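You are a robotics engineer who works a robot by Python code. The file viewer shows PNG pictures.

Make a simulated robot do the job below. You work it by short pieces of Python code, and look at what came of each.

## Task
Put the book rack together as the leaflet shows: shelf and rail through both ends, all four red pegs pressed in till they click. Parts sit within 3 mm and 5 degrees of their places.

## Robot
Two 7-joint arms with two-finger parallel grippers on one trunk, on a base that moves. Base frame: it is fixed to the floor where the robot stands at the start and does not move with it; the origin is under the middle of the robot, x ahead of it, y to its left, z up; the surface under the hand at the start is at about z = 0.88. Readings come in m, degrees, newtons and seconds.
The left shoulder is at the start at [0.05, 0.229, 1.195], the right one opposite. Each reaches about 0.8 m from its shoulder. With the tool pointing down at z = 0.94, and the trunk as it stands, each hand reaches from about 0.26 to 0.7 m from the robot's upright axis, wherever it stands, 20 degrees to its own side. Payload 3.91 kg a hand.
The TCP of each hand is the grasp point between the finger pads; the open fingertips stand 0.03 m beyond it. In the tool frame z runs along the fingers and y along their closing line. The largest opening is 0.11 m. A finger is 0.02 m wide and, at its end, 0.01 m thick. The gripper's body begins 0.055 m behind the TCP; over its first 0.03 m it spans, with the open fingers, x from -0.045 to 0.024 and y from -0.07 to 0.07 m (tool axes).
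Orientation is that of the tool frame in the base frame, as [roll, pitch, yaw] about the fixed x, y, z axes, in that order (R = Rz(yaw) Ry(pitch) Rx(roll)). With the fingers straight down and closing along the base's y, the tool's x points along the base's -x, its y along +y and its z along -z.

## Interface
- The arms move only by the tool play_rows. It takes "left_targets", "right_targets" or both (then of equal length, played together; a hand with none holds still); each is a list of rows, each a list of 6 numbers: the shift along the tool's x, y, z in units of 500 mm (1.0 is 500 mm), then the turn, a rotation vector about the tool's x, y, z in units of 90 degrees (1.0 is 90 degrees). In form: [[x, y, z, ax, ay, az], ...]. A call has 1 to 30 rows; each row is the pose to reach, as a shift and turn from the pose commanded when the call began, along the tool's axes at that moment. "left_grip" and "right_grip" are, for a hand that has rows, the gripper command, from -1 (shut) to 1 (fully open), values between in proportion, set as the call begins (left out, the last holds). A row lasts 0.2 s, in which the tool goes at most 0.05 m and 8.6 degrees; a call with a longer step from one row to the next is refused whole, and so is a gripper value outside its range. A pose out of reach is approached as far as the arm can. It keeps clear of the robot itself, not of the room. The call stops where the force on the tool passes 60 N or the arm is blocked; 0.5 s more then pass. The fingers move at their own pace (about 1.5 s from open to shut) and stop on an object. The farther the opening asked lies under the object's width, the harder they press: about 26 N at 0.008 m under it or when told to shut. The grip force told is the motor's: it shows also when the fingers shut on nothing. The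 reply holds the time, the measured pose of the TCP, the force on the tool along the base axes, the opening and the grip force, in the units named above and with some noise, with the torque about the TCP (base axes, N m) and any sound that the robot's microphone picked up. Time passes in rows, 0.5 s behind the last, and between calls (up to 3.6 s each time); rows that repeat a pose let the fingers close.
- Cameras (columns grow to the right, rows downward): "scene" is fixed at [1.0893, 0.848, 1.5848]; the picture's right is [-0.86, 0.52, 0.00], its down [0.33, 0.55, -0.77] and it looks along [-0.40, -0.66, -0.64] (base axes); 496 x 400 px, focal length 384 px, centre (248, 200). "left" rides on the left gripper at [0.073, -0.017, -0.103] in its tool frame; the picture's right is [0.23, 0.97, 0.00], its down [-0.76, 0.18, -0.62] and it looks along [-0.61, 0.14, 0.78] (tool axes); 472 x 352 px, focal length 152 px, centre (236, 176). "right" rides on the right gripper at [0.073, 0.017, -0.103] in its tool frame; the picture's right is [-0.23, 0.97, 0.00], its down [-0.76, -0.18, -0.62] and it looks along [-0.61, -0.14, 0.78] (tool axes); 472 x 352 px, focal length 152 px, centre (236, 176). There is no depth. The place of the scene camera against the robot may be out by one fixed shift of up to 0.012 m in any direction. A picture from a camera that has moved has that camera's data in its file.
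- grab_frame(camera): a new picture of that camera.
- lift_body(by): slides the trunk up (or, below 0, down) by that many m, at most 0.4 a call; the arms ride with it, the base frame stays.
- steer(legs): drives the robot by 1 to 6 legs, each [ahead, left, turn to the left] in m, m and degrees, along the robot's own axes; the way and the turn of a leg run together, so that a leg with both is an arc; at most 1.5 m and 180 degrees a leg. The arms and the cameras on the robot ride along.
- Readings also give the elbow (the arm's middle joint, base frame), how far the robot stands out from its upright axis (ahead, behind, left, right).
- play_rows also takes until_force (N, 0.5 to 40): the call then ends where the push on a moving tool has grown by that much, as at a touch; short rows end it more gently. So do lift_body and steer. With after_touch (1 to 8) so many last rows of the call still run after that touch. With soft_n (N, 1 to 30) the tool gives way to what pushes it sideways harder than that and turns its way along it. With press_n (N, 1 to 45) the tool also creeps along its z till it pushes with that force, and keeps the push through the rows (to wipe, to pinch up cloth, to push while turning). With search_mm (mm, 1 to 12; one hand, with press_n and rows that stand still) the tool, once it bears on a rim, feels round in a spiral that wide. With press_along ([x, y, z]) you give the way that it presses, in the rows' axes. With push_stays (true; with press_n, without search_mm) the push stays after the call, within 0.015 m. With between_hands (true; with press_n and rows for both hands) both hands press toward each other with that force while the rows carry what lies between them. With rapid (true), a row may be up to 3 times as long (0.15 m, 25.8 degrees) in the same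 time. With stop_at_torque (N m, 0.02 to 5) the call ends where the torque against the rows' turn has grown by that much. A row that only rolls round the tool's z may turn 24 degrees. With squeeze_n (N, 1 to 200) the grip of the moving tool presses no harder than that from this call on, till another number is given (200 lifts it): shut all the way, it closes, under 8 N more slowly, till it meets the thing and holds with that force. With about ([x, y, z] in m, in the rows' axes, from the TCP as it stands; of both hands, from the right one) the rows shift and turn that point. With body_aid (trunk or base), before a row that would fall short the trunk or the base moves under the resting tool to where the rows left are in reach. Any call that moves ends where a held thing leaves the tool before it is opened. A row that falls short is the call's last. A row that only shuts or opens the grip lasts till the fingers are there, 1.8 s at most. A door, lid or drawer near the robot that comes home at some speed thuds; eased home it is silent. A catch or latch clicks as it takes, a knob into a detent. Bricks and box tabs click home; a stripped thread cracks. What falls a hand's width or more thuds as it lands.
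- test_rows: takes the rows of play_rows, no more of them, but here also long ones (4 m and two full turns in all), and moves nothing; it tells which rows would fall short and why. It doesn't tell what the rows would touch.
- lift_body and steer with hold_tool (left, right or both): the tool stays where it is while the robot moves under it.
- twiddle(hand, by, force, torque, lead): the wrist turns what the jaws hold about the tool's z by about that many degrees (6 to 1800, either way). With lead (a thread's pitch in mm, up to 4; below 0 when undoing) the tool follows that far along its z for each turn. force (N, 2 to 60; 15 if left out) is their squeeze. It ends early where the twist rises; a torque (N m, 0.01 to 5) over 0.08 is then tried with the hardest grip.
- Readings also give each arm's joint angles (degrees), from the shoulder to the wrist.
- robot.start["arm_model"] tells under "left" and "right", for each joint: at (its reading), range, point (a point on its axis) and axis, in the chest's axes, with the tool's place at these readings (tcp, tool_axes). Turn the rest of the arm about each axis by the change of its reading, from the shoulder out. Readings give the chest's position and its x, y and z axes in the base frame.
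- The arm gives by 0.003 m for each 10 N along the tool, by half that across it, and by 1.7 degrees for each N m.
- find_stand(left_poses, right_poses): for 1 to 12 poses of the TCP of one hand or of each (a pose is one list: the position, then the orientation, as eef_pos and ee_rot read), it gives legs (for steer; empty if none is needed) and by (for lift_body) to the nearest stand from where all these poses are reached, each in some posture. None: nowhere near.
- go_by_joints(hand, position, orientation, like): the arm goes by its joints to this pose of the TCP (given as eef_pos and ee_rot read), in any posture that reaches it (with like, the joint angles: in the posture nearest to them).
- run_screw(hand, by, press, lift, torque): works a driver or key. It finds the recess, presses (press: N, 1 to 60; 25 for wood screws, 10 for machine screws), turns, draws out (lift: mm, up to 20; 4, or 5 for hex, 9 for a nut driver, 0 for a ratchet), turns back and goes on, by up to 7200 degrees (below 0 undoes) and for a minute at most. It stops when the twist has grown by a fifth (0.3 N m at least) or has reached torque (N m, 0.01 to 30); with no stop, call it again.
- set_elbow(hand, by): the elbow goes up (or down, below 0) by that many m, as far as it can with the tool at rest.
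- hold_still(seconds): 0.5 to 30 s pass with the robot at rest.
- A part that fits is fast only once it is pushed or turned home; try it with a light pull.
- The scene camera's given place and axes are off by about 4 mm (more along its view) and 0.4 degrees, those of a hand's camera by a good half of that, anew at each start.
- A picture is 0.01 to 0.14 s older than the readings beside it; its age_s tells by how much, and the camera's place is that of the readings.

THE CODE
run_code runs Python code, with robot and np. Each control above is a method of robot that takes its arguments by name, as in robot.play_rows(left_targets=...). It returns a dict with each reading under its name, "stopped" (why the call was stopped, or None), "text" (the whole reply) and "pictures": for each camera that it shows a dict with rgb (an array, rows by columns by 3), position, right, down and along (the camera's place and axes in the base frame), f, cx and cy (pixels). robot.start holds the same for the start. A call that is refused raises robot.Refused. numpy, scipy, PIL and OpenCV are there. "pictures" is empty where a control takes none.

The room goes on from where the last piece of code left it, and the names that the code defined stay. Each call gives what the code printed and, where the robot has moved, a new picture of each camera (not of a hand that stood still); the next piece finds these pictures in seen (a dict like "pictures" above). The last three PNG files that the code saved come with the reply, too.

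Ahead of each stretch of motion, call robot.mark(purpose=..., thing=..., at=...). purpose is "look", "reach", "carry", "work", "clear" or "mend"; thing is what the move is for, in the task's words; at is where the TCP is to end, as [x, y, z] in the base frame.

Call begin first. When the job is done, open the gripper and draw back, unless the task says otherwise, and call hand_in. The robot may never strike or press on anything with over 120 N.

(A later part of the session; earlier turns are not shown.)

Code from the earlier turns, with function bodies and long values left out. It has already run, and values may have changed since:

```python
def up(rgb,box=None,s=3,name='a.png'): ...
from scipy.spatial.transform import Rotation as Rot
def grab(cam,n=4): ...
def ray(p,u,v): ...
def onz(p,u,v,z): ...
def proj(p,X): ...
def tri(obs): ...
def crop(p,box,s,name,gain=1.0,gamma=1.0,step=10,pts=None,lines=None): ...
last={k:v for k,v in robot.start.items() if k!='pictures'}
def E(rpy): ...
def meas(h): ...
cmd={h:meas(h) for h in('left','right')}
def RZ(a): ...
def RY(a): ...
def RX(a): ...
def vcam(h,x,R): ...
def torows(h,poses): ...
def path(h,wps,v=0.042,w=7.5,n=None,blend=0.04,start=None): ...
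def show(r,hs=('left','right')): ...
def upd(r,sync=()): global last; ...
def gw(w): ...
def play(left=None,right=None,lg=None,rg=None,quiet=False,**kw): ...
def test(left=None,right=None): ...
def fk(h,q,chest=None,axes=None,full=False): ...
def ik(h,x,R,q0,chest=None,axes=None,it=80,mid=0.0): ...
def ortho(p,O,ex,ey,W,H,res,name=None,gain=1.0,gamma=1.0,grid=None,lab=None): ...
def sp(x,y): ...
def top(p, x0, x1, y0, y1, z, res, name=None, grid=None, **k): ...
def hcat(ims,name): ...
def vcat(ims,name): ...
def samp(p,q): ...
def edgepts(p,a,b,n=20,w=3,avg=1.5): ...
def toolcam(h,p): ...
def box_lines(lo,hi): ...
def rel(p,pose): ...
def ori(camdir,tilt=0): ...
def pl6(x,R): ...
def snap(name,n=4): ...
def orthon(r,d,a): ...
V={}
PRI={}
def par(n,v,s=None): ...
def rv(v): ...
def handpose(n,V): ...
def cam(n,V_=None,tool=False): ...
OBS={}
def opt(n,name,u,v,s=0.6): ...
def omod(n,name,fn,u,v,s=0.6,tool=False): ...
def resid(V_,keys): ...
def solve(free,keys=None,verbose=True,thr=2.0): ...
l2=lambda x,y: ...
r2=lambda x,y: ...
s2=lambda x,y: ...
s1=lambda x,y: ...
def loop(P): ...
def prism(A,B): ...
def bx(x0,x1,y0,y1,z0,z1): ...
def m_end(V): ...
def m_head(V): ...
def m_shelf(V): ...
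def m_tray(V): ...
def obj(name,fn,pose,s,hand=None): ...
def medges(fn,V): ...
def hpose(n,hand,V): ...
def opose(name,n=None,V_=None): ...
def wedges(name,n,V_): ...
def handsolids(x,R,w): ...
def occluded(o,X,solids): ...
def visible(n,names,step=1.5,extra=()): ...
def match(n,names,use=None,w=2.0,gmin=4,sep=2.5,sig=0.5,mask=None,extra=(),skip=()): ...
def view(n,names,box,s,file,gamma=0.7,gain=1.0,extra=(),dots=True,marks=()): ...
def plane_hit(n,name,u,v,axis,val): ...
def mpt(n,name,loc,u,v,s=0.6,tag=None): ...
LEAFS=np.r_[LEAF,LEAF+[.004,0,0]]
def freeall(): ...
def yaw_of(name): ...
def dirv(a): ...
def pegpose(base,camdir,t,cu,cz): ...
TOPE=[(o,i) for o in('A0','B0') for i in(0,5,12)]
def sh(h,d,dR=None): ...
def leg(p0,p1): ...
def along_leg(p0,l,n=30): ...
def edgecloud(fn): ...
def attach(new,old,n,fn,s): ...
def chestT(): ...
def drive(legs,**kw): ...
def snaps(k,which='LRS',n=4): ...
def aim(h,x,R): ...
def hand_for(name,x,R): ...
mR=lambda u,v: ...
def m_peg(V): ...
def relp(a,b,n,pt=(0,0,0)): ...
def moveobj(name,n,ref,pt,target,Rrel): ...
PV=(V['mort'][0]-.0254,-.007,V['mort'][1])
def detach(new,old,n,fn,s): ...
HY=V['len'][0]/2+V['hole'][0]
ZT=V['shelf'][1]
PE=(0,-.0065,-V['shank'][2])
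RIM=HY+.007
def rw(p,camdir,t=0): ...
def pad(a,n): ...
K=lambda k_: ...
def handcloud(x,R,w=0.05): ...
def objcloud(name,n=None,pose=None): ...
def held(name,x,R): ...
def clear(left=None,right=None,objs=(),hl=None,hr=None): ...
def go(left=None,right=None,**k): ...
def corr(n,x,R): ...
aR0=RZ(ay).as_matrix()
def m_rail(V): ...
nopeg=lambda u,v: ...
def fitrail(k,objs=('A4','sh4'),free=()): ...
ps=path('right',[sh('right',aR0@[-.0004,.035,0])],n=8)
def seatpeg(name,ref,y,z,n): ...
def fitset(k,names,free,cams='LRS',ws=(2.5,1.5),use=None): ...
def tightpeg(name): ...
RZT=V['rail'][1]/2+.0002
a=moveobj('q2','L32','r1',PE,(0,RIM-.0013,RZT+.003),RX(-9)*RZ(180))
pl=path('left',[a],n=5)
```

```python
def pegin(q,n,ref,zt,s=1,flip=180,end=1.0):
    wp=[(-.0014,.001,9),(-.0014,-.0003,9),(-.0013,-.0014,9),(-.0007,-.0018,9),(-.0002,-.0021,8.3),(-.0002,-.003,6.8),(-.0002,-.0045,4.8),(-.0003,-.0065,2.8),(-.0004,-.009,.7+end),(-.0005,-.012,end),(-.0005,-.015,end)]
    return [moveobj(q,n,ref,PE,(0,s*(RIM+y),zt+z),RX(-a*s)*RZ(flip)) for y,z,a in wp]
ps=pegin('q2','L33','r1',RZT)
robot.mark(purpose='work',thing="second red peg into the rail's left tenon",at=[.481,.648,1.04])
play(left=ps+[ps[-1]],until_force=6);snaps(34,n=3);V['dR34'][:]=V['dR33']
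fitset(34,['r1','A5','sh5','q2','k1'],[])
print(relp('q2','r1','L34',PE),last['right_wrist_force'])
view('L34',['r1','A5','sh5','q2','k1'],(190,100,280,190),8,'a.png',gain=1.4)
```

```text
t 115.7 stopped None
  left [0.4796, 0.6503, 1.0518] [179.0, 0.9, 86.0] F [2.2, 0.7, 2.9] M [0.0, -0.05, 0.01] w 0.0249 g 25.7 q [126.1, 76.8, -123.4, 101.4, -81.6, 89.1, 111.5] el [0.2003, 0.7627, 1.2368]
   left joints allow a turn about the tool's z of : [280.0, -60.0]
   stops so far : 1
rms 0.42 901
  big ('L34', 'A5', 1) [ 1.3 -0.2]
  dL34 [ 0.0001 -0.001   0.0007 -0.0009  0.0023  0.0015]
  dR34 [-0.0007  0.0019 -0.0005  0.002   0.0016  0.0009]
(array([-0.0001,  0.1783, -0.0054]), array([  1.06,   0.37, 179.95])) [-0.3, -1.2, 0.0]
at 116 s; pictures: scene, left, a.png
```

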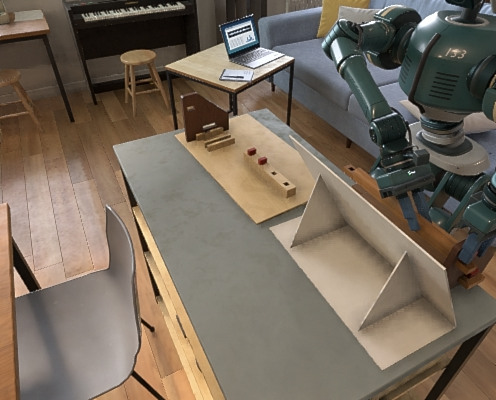

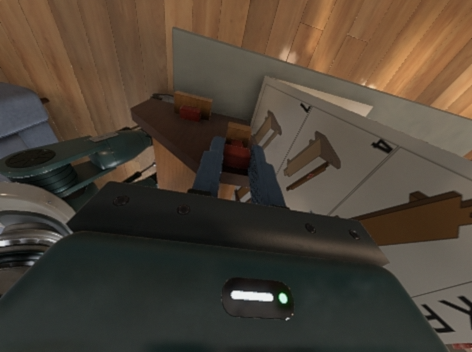

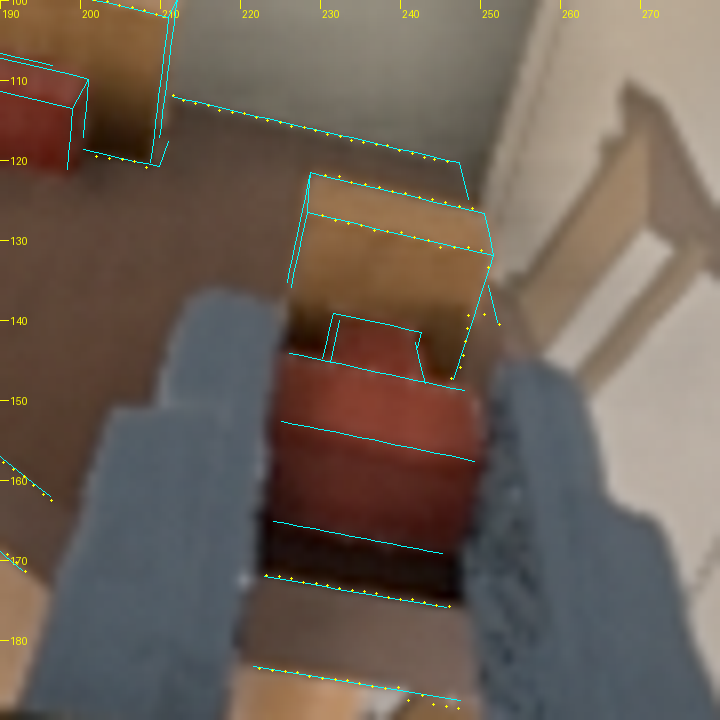

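```python
ps=[sh('left',[.001*min(1,i/3),0,-.0015*i]) for i in range(1,15)]
r=play(left=ps,until_force=18);print(last['right_wrist_force'],cmd['left'][0]);snaps(35,n=3);V['dR35'][:]=V['dR34']
fitset(35,['r1','A5','sh5','q2','k1'],[])
print(relp('q2','r1','L35'))
view('L35',['r1','A5','sh5','q2','k1'],(190,100,280,190),8,'a.png',gain=1.4)
```

```text
t 118.7 stopped None
  left [0.48, 0.6468, 1.0385] [179.1, 0.8, 85.9] F [-1.5, -2.2, 19.3] M [-0.01, 0.14, 0.02] w 0.0251 g 25.9 q [124.0, 76.7, -123.7, 101.4, -82.3, 87.0, 111.4] el [0.1991, 0.7649, 1.2345]
   left joints allow a turn about the tool's z of : [280.0, -60.0]
   heard : snap
   stops so far : 1
[1.6, 0.5, -1.8] [0.4796 0.6502 1.0283]
rms 0.48 862
  big ('L35', 'A5', 1) [ 0.8 -1.4 -1.  -0.7 -0. ]
  dL35 [ 0.0003  0.0012 -0.0004 -0.0012  0.0087  0.0008]
  dR35 [-0.0002  0.0018  0.0001  0.0027  0.0015  0.0004]
(array([0.0001, 0.1714, 0.0063]), array([  0.64,  -0.1 , 179.94]))
at 119 s; pictures: scene, left, a.png
```

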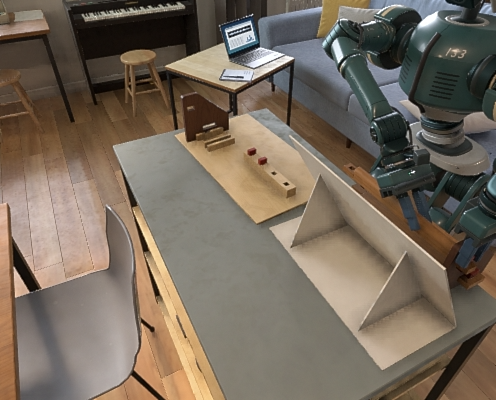

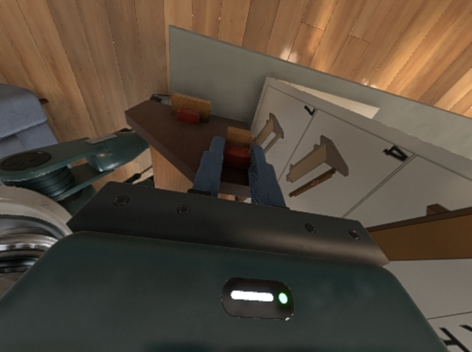

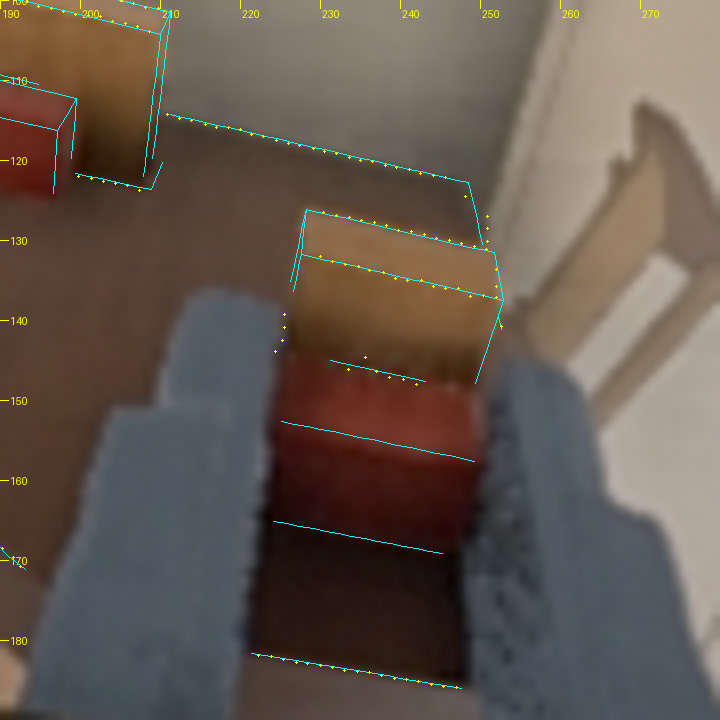

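```python
ps=path('left',[sh('left',[0,-.001,.0145])],n=4)
r=play(left=ps+[ps[-1]]*2);snaps(36,n=3);V['dR36'][:]=V['dR34']
fitset(36,['r1','A5','sh5','q2','k1'],[])
print(relp('q2','r1','L36'),relp('r1','A5','R36',(0,.1496,.012)))
view('L36',['r1','A5','sh5','q2','k1'],(190,100,280,190),7,'a.png',gain=1.4)
```

```text
t 120.0 stopped None
  left [0.4808, 0.6481, 1.0419] [179.3, 0.4, 86.0] F [-0.6, 2.6, -6.4] M [0.26, -0.03, -0.05] w 0.025 g 25.9 q [124.2, 76.6, -123.2, 101.5, -82.4, 88.0, 111.9] el [0.1991, 0.7649, 1.2345]
   left_mean force : [0.59, 1.79, -5.76]
   right_mean force : [-0.26, -2.5, 1.0]
   left joints allow a turn about the tool's z of : [280.0, -60.0]
   stops so far : 1
rms 0.62 794
  dL36 [-0.0001 -0.0001 -0.0028 -0.0039  0.019   0.003 ]
  dR36 [ 0.0007  0.0009 -0.0006 -0.0024  0.0067  0.0039]
(array([0.0004, 0.1714, 0.0059]), array([  1.03,  -0.95, 179.62])) (array([ 0.0552, -0.0076,  0.1325]), array([ 2.1 , -0.18, -0.1 ]))
at 120 s; pictures: scene, a.png
```

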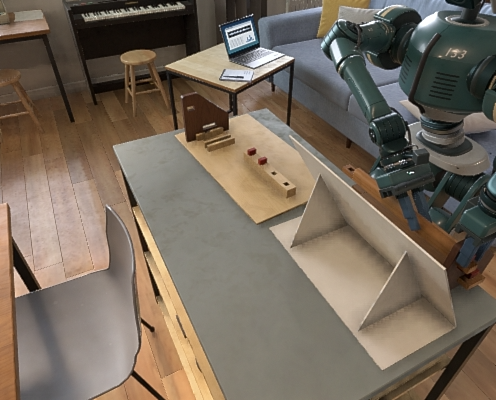

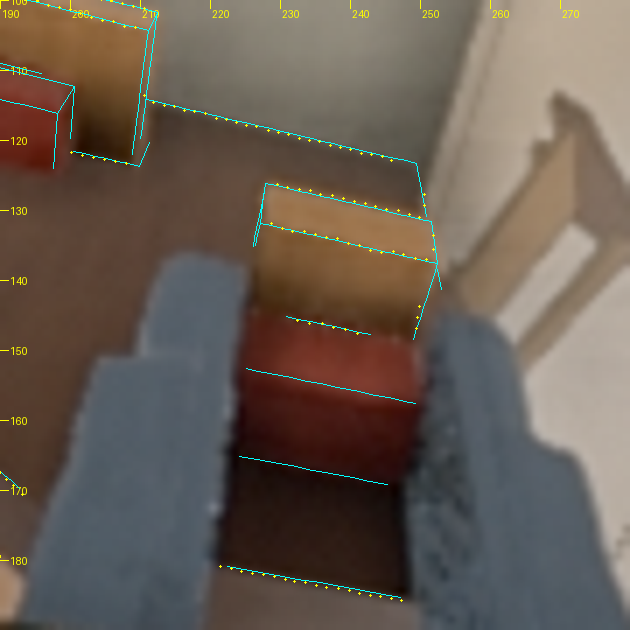

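```python
play(left=path('left',[sh('left',[0,0,-.0055])],n=2));print(last['right_wrist_force'])
robot.mark(purpose='clear',thing='second red peg and rail',at=[.46,.66,1.15])
V['dR36'][:]=V['dR34']
sx,sR=opose('sh5');sR=RZ(yaw_of('sh5')).as_matrix()
rxp,_=relp('r1','sh5','R34',(0,.1566,0));print(rxp)
a=moveobj('r1','R34',(sx,sR),(0,.1566,0),(rxp[0],.1566-.083*np.sin(np.radians(3.3)),rxp[2]),RX(6.3))
pr=[cmd['right']]*5+path('right',[a],n=6)
pl=[cmd['left']]*2+path('left',[sh('left',[0,.012,.06]),([.46,.67,1.15],ori(35))],w=8.4,blend=.02)
clear(pl,pr,objs=['sh5'],hr='r1')
go(left=pl,right=pr+[pr[-1]]*2,lg=0.05);snaps(37,'RS',n=3)
crop(S37,(320,120,496,300),5,'a.png')
```

```text
t 120.9 stopped None
  left [0.4796, 0.6487, 1.0391] [179.2, 0.7, 85.9] F [0.8, 1.5, 1.0] M [0.15, 0.02, -0.04] w 0.025 g 26.2 q [123.8, 76.7, -123.1, 101.4, -82.4, 87.5, 111.6] el [0.1991, 0.7649, 1.2345]
   left joints allow a turn about the tool's z of : [280.0, -60.0]
   stops so far : 1
[0.9, -2.2, -0.9]
[0.0628 0.1613 0.1184]
{('left', 'leaflet'): (0.07, 0), ('right', 'sh5'): (0.058, 10), ('r1', 'sh5'): (0.034, 10), ('right', 'leaflet'): (0.032, 10), ('r1', 'leaflet'): (0.055, 10), 'hands': (0.003, 0)}
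every row is in reach
t 124.2 stopped None
  left [0.4602, 0.6707, 1.1517] [179.9, 0.1, 34.6] F [0.0, 0.0, -0.4] M [0.03, 0.0, 0.01] w 0.0499 g 0.0 q [130.5, 77.2, -110.6, 97.2, -78.8, 107.7, 58.1] el [0.1908, 0.7614, 1.2446]
  right [0.4691, 0.5056, 1.0108] [179.9, -51.2, 85.5] F [1.0, 0.9, -0.7] M [0.06, -0.03, -0.04] w 0.0237 g 26.2 q [99.9, -13.8, -114.8, 72.4, -50.1, 17.9, -25.6] el [0.3746, 0.0858, 1.2368]
   left joints allow a turn about the tool's z of : [230.0, -110.0]
   right joints allow a turn about the tool's z of : [260.0, -160.0]
   stops so far : 1
at 124 s; pictures: scene, right, left, a.png
```

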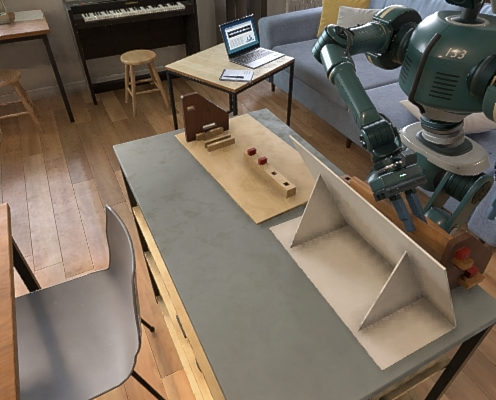

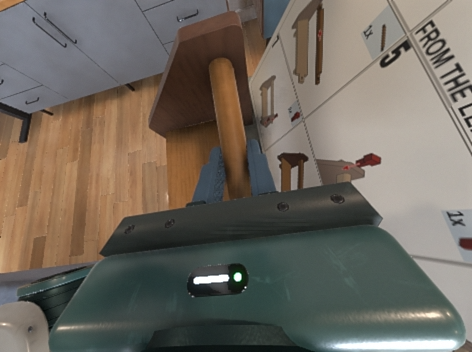

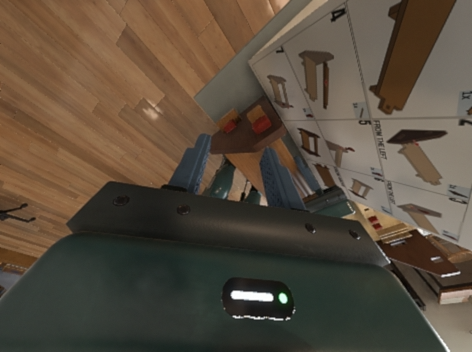

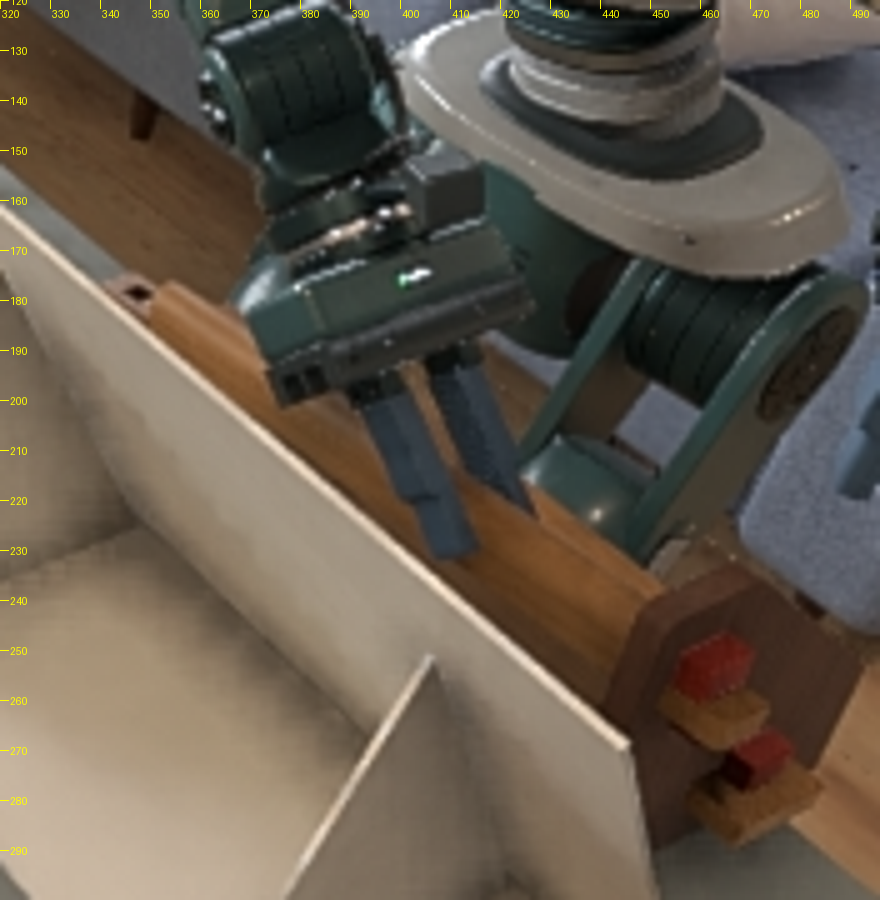

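```python
detach('r2','r1','R37',m_rail,[.005,.005,.01,.05,.005,.03])
pr=[cmd['right']]*2+path('right',[sh('right',[-.004,-.015,.06]),([.44,.18,1.11],ori(70,-28)),([.54,-.13,1.13],ori(18,-5)),aim('right',[.612,-.2252,1.10],ori(1.1))],blend=.035,v=.045)
pl=[cmd['left']]*4+path('left',[([.455,.60,1.14],ori(-35,-8)),([.462,.44,1.06],ori(-94.2,-38))],w=8.3)
print(len(pl),len(pr));clear(pl,pr,objs=['A5','B0','r2'])
robot.mark(purpose='reach',thing='second end, and the rail to hold it level',at=[.612,-.225,1.004])
go(left=pl,right=pr,rg=0.05);snaps(38,n=4)
obj('A6',m_end,V['oA4'].copy(),[.003,.005,.001,.08,.003,.02]);obj('sh6',m_shelf,V['osh5'].copy(),[.003,.005,.0005,.001,.001,.02]);V['oA6'][3]=.06;V['oA6'][1]+=.002
view('L38',['r2','sh6','tray'],(100,0,400,220),4,'a.png');view('S38',['r2','sh6','A6'],(320,120,496,300),6,'b.png',extra=[LEAFS]);view('R38',['B0','tray'],(100,0,400,220),3,'c.png')
```

```text
23 23
{('left', 'A5'): (0.053, 14), ('left', 'r2'): (0.037, 22), ('left', 'leaflet'): (0.067, 22), ('right', 'B0'): (0.02, 22), ('right', 'r2'): (0.001, 2), ('right', 'leaflet'): (0.032, 0)}
every row is in reach
t 129.7 stopped None
  left [0.4597, 0.4378, 1.0609] [179.8, -38.0, -94.3] F [0.6, -0.2, -0.9] M [0.01, 0.0, -0.05] w 0.0499 g 0.0 q [109.6, 69.7, -110.2, 111.6, -52.3, 63.6, -59.4] el [0.2393, 0.7473, 1.2337]
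  right [0.6125, -0.2266, 1.0955] [-179.6, 0.3, 1.1] F [-1.5, -0.7, -0.2] M [-0.02, 0.01, -0.01] w 0.0505 g 0.0 q [109.5, 35.7, -123.6, 35.0, -63.0, 91.3, -9.4] el [0.3195, -0.1667, 1.2714]
   left joints allow a turn about the tool's z of : [110.0, -240.0]
   right joints allow a turn about the tool's z of : [180.0, -160.0]
   stops so far : 1
at 130 s; pictures: scene, right, left, a.png, b.png, c.png
```

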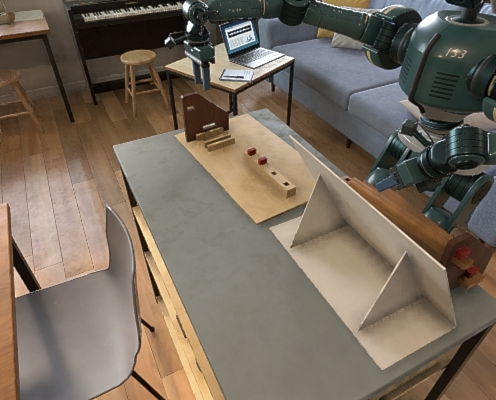

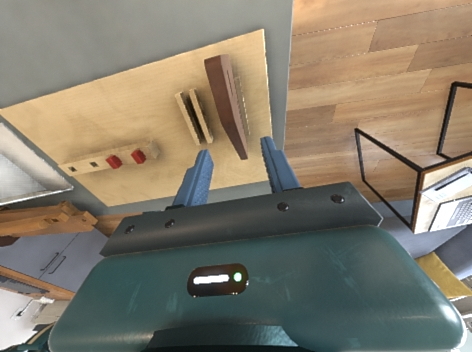

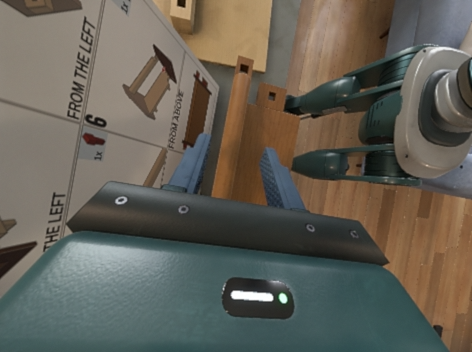

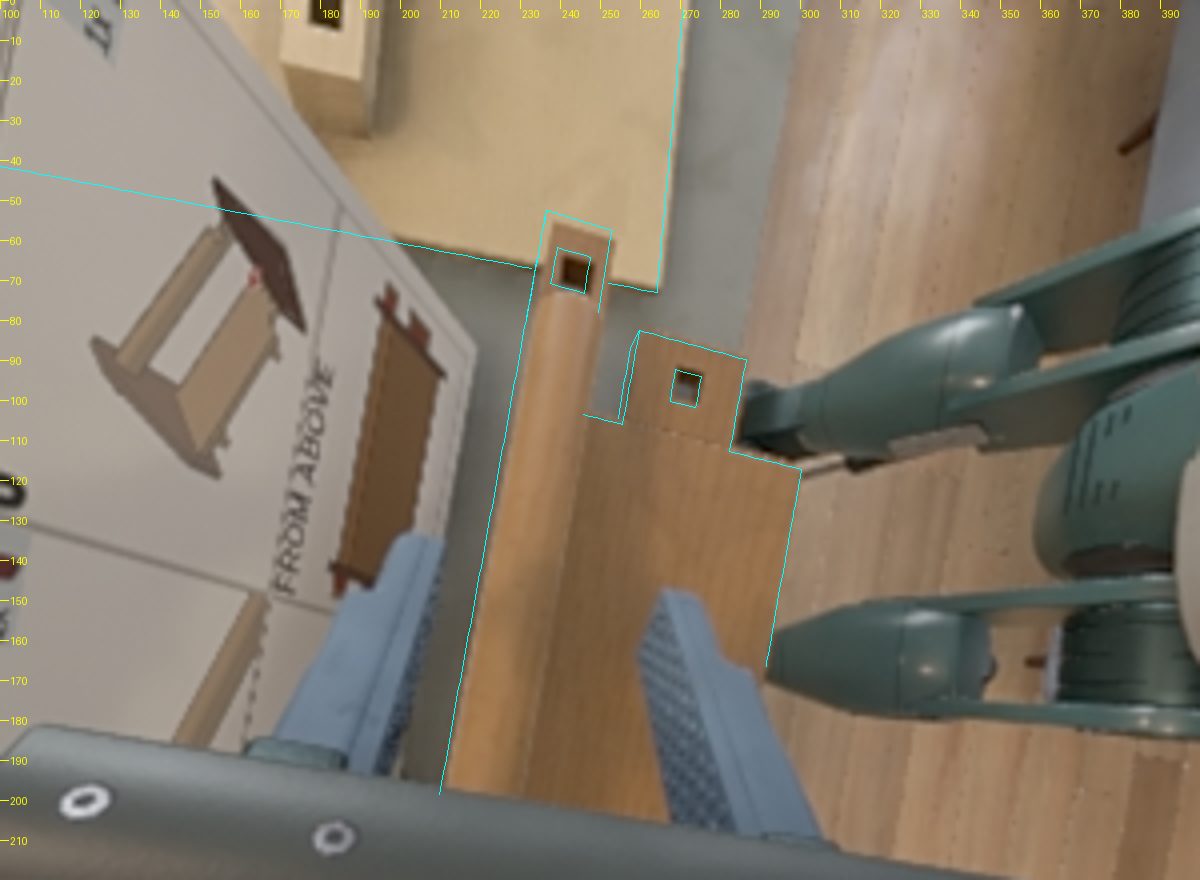

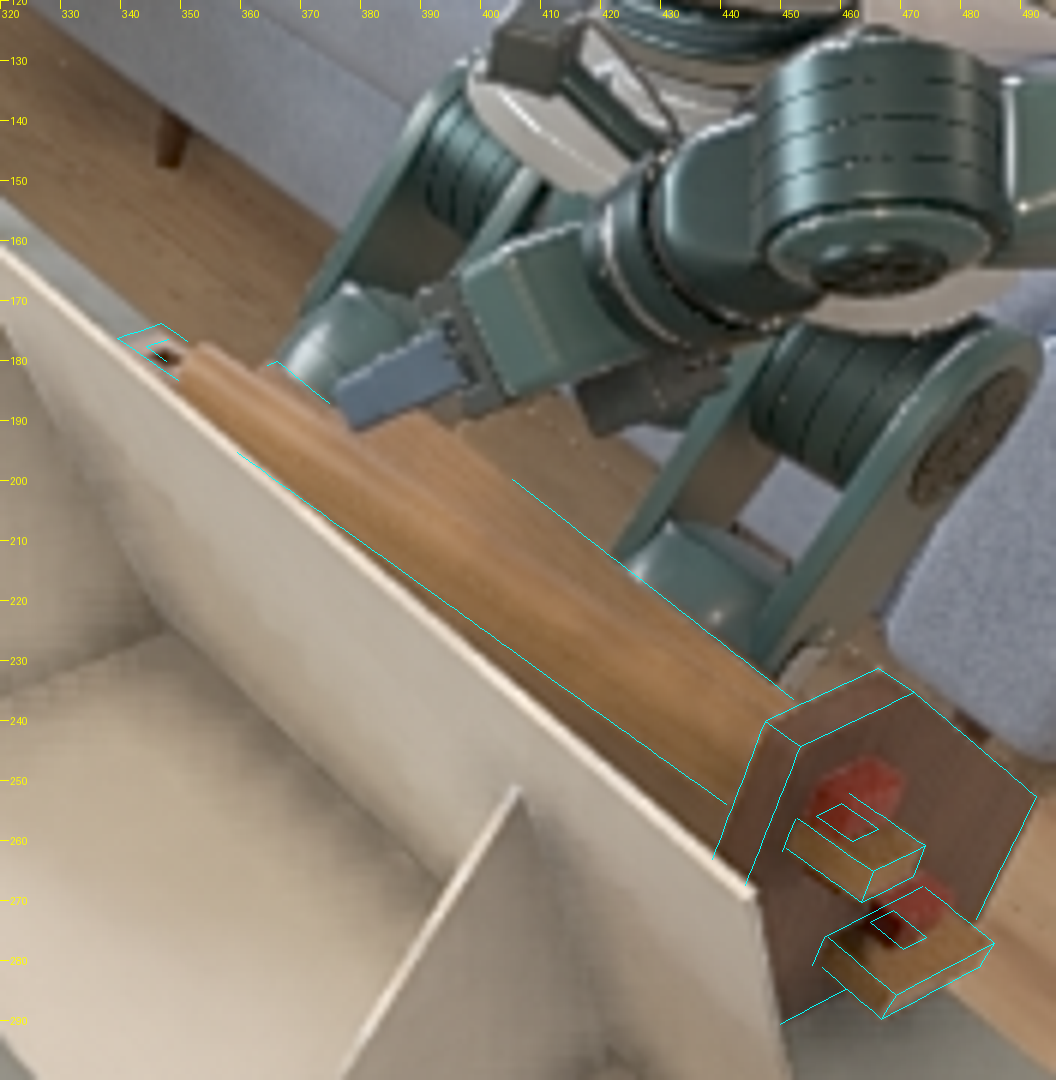

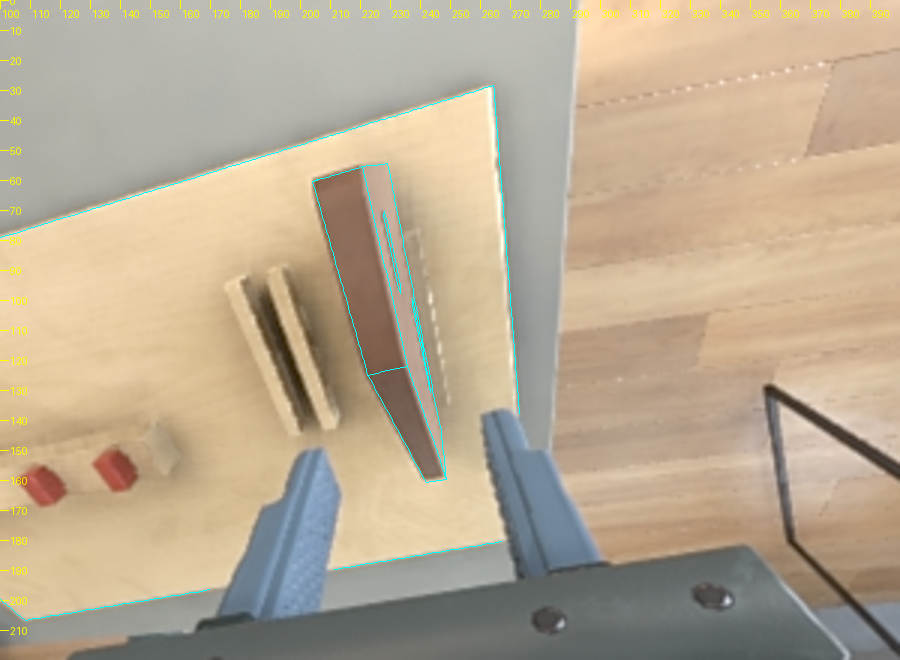

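```python
seatpeg('k2','r2',HY,RZT,None)
mpt('L38','r2',(0,-HY,RZT),100+574/4,271/4);mpt('S38','r2',(0,-HY,RZT),320+165/6,120+357/6)
solve(['or2'],K(38),verbose=False)
fitset(38,['r2','A6','sh6','k1','k2','B0','tray'],['or2','oA6','osh6'],cams='LS',use=['r2','A6','sh6'],ws=(2,1.5,1.5))
for w in(2,1.5):
    match('R38',['B0','tray','p3','p4'],w=w,skip=TOPE,extra=[LEAFS]);solve(['dR38'],K(38),verbose=False)
print(relp('r2','sh6',None,(0,.1566,0)),relp('A6','sh6',None,PV),V['dR38'])
rx,rR=opose('r2');Rg=Rot.from_matrix(rR)*ori(-90,-45);gL=(rx+rR@[0,-.062,0]-Rg.apply([0,0,.03]),Rg)
bx_,bR=opose('B0');gB=(bx_+bR@[.0045,0,.116],Rot.from_matrix(bR)*ori(0));print(gL[0],gB[0])
pr=path('right',[corr('R38',*gB)],v=.03);pl=path('left',[corr('L38',*gL)],n=len(pr));clear(pl,pr,objs=['A6','sh6'])
go(left=pl,right=pr);print(meas('left')[0]-gL[0],meas('right')[0]-gB[0])
```

```text
rms 0.44 487
  big ('L38', 'r2@243.5,67.8') [0.6 1.6]
rms 0.44 486
  big ('L38', 'r2@243.5,67.8') [0.6 1.6]
  dL38 [ 0.0007  0.0009 -0.0002  0.0011 -0.0013  0.002 ]
  or2 [ 0.4658  0.4645  0.9802  0.1234 -0.0061 -0.0838]
  oA6 [ 0.4235  0.6308  0.8794  0.0594  0.0015 -0.0772]
  osh6 [ 0.4044  0.472   0.8802 -0.0008  0.0003 -0.0726]
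(array([0.0635, 0.1523, 0.1195]), array([ 7.13, -0.07, -0.65])) (array([-0.0235,  0.1507,  0.0357]), array([ 3.45,  0.2 , -0.26])) [-0.0009 -0.001   0.0005 -0.0007 -0.0008  0.0003]
[0.4622 0.4216 0.9962] [ 0.6122 -0.2255  1.003 ]
{('left', 'A6'): (0.075, 4), ('left', 'sh6'): (0.046, 4), ('left', 'leaflet'): (0.032, 4)}
every row is in reach
t 131.2 stopped None
  left [0.4619, 0.4219, 0.9962] [179.8, -38.0, -94.6] F [-0.2, -0.1, -0.5] M [0.01, 0.01, 0.01] w 0.0499 g 0.0 q [100.8, 66.3, -112.3, 110.9, -56.2, 54.5, -62.4] el [0.2593, 0.7355, 1.2136]
  right [0.6108, -0.2221, 1.0034] [180.0, -0.1, 1.3] F [-0.2, 0.2, 0.0] M [0.04, 0.0, -0.01] w 0.0505 g 0.1 q [101.9, 38.9, -123.2, 42.6, -64.6, 80.1, -5.7] el [0.3171, -0.182, 1.2336]
   left joints allow a turn about the tool's z of : [110.0, -250.0]
   right joints allow a turn about the tool's z of : [180.0, -160.0]
   stops so far : 1
[-0.0003  0.0003 -0.    ] [-0.0014  0.0034  0.0004]
at 131 s; pictures: scene, right, left
```

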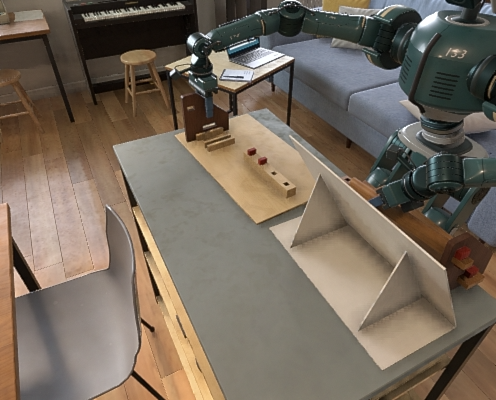

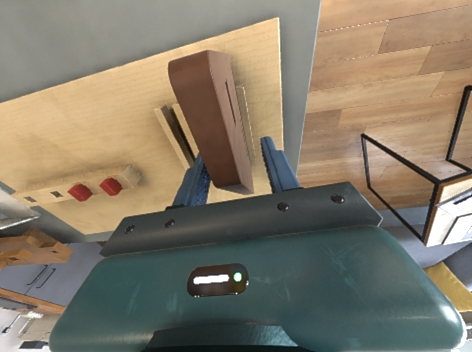

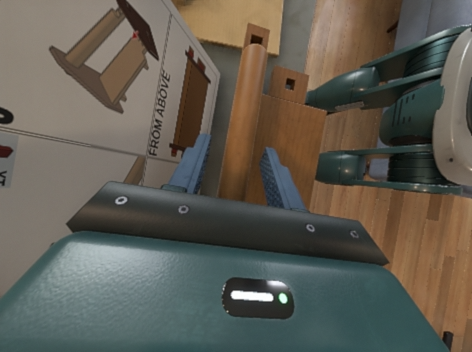

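```python
play(left=[cmd['left']]*4,right=[sh('right',[.0012,-.0028,0])]*4,lg=0,rg=0);snaps(39,n=4)
for w in(2.5,1.5):
    match('R39',['B0','tray','p3','p4'],use=['tray','p3','p4'],w=w,skip=TOPE,extra=[LEAFS]);match('L39',['r2','sh6','tray'],use=['sh6','tray'],w=w,extra=[LEAFS]);solve(['dR39','dL39'],K(39),verbose=False)
attach('B1','B0','R39',m_end,[.001,.001,.001,.005,.005,.005]);attach('r3','r2','L39',m_rail,[.001,.001,.001,.005,.005,.005])
for w in(3,2,1.5):
    match('R39',['B1'],w=w,skip=[('B1',0),('B1',5),('B1',12)],mask=mR);match('L39',['r3','sh6'],use=['r3'],w=min(w,2),sep=1.5);solve(['oB1','or3'],K(39),verbose=False)
print(V['oB1'],V['or3'],V['dL39'],V['dR39'])
hcat([view('L39',['r3','sh6','tray'],(190,0,340,200),5,'a.png',extra=[LEAFS]),view('R39',['B1'],(140,20,290,220),5,'a.png')],'a.png')
```

```text
t 132.2 stopped None
  left [0.4618, 0.4217, 0.996] [179.9, -38.0, -94.6] F [0.2, -0.6, 1.2] M [-0.01, -0.04, 0.01] w 0.0237 g 25.8 q [100.8, 66.3, -112.3, 110.9, -56.3, 54.4, -62.3] el [0.2593, 0.7355, 1.2136]
  right [0.6119, -0.2257, 1.0039] [-179.9, -0.1, 1.2] F [0.9, -0.1, 0.1] M [0.02, 0.02, 0.01] w 0.0136 g 26.3 q [101.5, 38.5, -122.9, 41.0, -64.4, 80.4, -6.5] el [0.3177, -0.1807, 1.232]
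   left_mean force : [-0.15, -0.26, -0.11]
   right_mean force : [-0.06, 0.27, 0.35]
   left joints allow a turn about the tool's z of : [110.0, -250.0]
   right joints allow a turn about the tool's z of : [180.0, -160.0]
   stops so far : 1
B1 [-0.0056 -0.0007  0.1171  3.141   0.0089  0.0052]
r3 [-0.0428 -0.     -0.0134 -1.7679  1.7564 -0.7241]
[-0.0052  0.0003  0.1168  3.1394  0.0064  0.0026] [-0.0425 -0.0006 -0.0127 -1.7624  1.7562 -0.7243] [ 0.0007  0.0009 -0.0002  0.0055  0.0004  0.0028] [ 0.001  -0.0006  0.0002 -0.001  -0.0017 -0.0009]
at 132 s; pictures: scene, right, left, a.png
```

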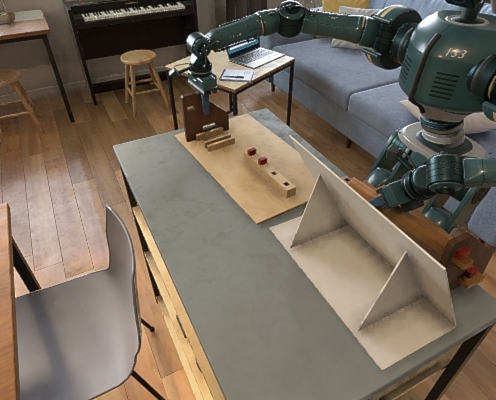

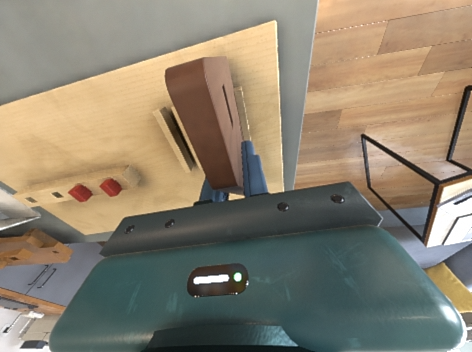

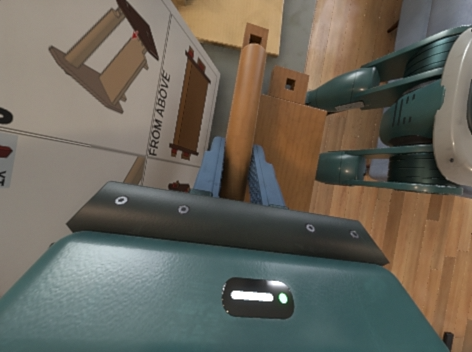

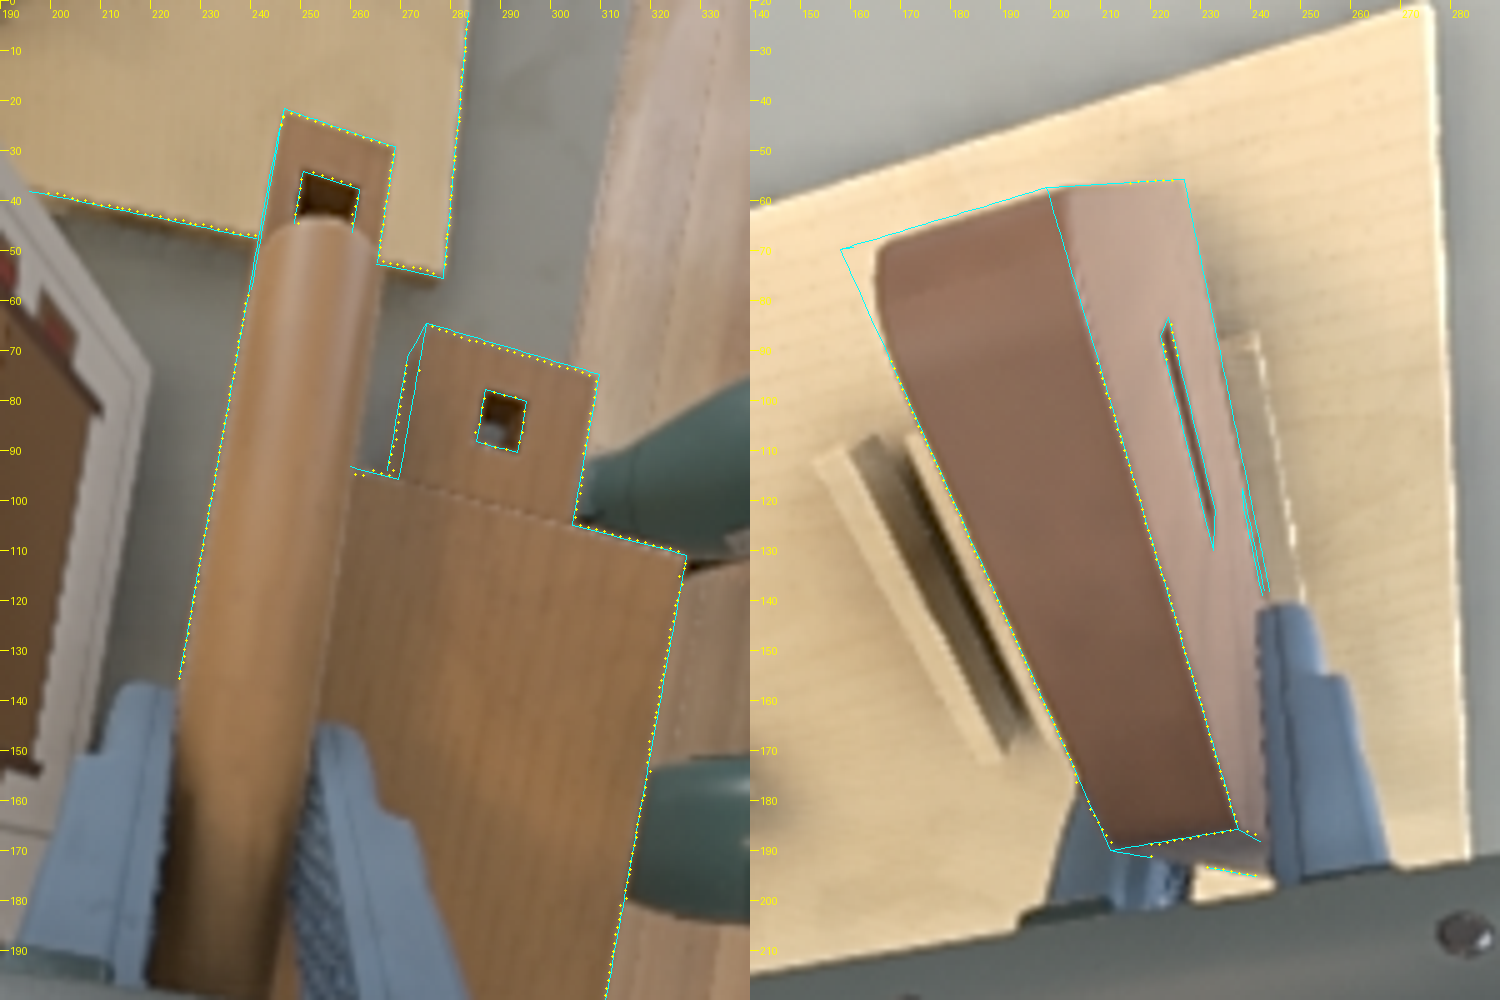

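```python
sx,sR=opose('sh6');sR=RZ(yaw_of('sh6')).as_matrix();SH=(sx,sR)
rxp,_=relp('r3','sh6','L39',(0,.1566,0));print(rxp,_)
al=moveobj('r3','L39',SH,(0,.1566,0),(rxp[0],rxp[1]+.0075,rxp[2]),RZ(0))
ar=moveobj('B1','R39',SH,(0,0,0),(.0074,-.214,.016),RZ(-2))
pr=path('right',[sh('right',[-.0,0,.085]),([.50,-.08,1.09],ori(-1)),(ar[0]+[0,-.06,.055],ar[1]),ar],blend=.035,v=.04)
pl=path('left',[al],n=8)
clear(pl,pr,objs=['sh6','p3','p4'],hr='B1',hl='r3')
robot.mark(purpose='carry',thing="second end onto the right tenons of shelf and rail",at=[.405,.315,.997])
go(left=pl,right=pr);snaps(40,n=6)
view('L40',['r3','sh6','B1'],(170,0,390,130),8,'a.png',extra=[LEAFS]);view('S40',['r3','sh6','B1'],(300,90,420,210),9,'b.png',extra=[LEAFS]);view('R40',['r3','sh6','B1','tray'],(0,0,400,220),4,'c.png',extra=[LEAFS])
```

```text
[0.0636 0.1515 0.1196] [ 7.32 -0.15 -0.47]
{('left', 'sh6'): (0.043, 0), ('r3', 'sh6'): (0.033, 0), ('left', 'leaflet'): (0.033, 0), ('r3', 'leaflet'): (0.055, 0), ('right', 'sh6'): (0.06, 17), ('B1', 'sh6'): (0.015, 17), ('B1', 'p3'): (0.035, 10), ('B1', 'p4'): (0.035, 9), ('B1', 'leaflet'): (0.027, 17), 'hands': (0.02, 17)}
every row is in reach
t 136.3 stopped None
  left [0.4648, 0.4295, 1.0223] [179.8, -45.3, -94.4] F [-0.1, 1.1, -1.7] M [-0.07, -0.03, 0.03] w 0.0237 g 25.9 q [100.8, 69.7, -110.2, 109.3, -47.2, 56.1, -69.4] el [0.2429, 0.7456, 1.2119]
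  right [0.4025, 0.256, 1.0156] [179.9, -0.1, -5.9] F [-0.9, 0.1, -1.1] M [0.01, -0.01, 0.0] w 0.0136 g 25.9 q [117.6, 5.4, -115.1, 104.5, -66.2, 63.9, 90.1] el [0.3566, -0.0141, 1.3321]
   left joints allow a turn about the tool's z of : [110.0, -250.0]
   right joints allow a turn about the tool's z of : [120.0, -260.0]
   stops so far : 1
at 136 s; pictures: scene, right, left, a.png, b.png, c.png
```

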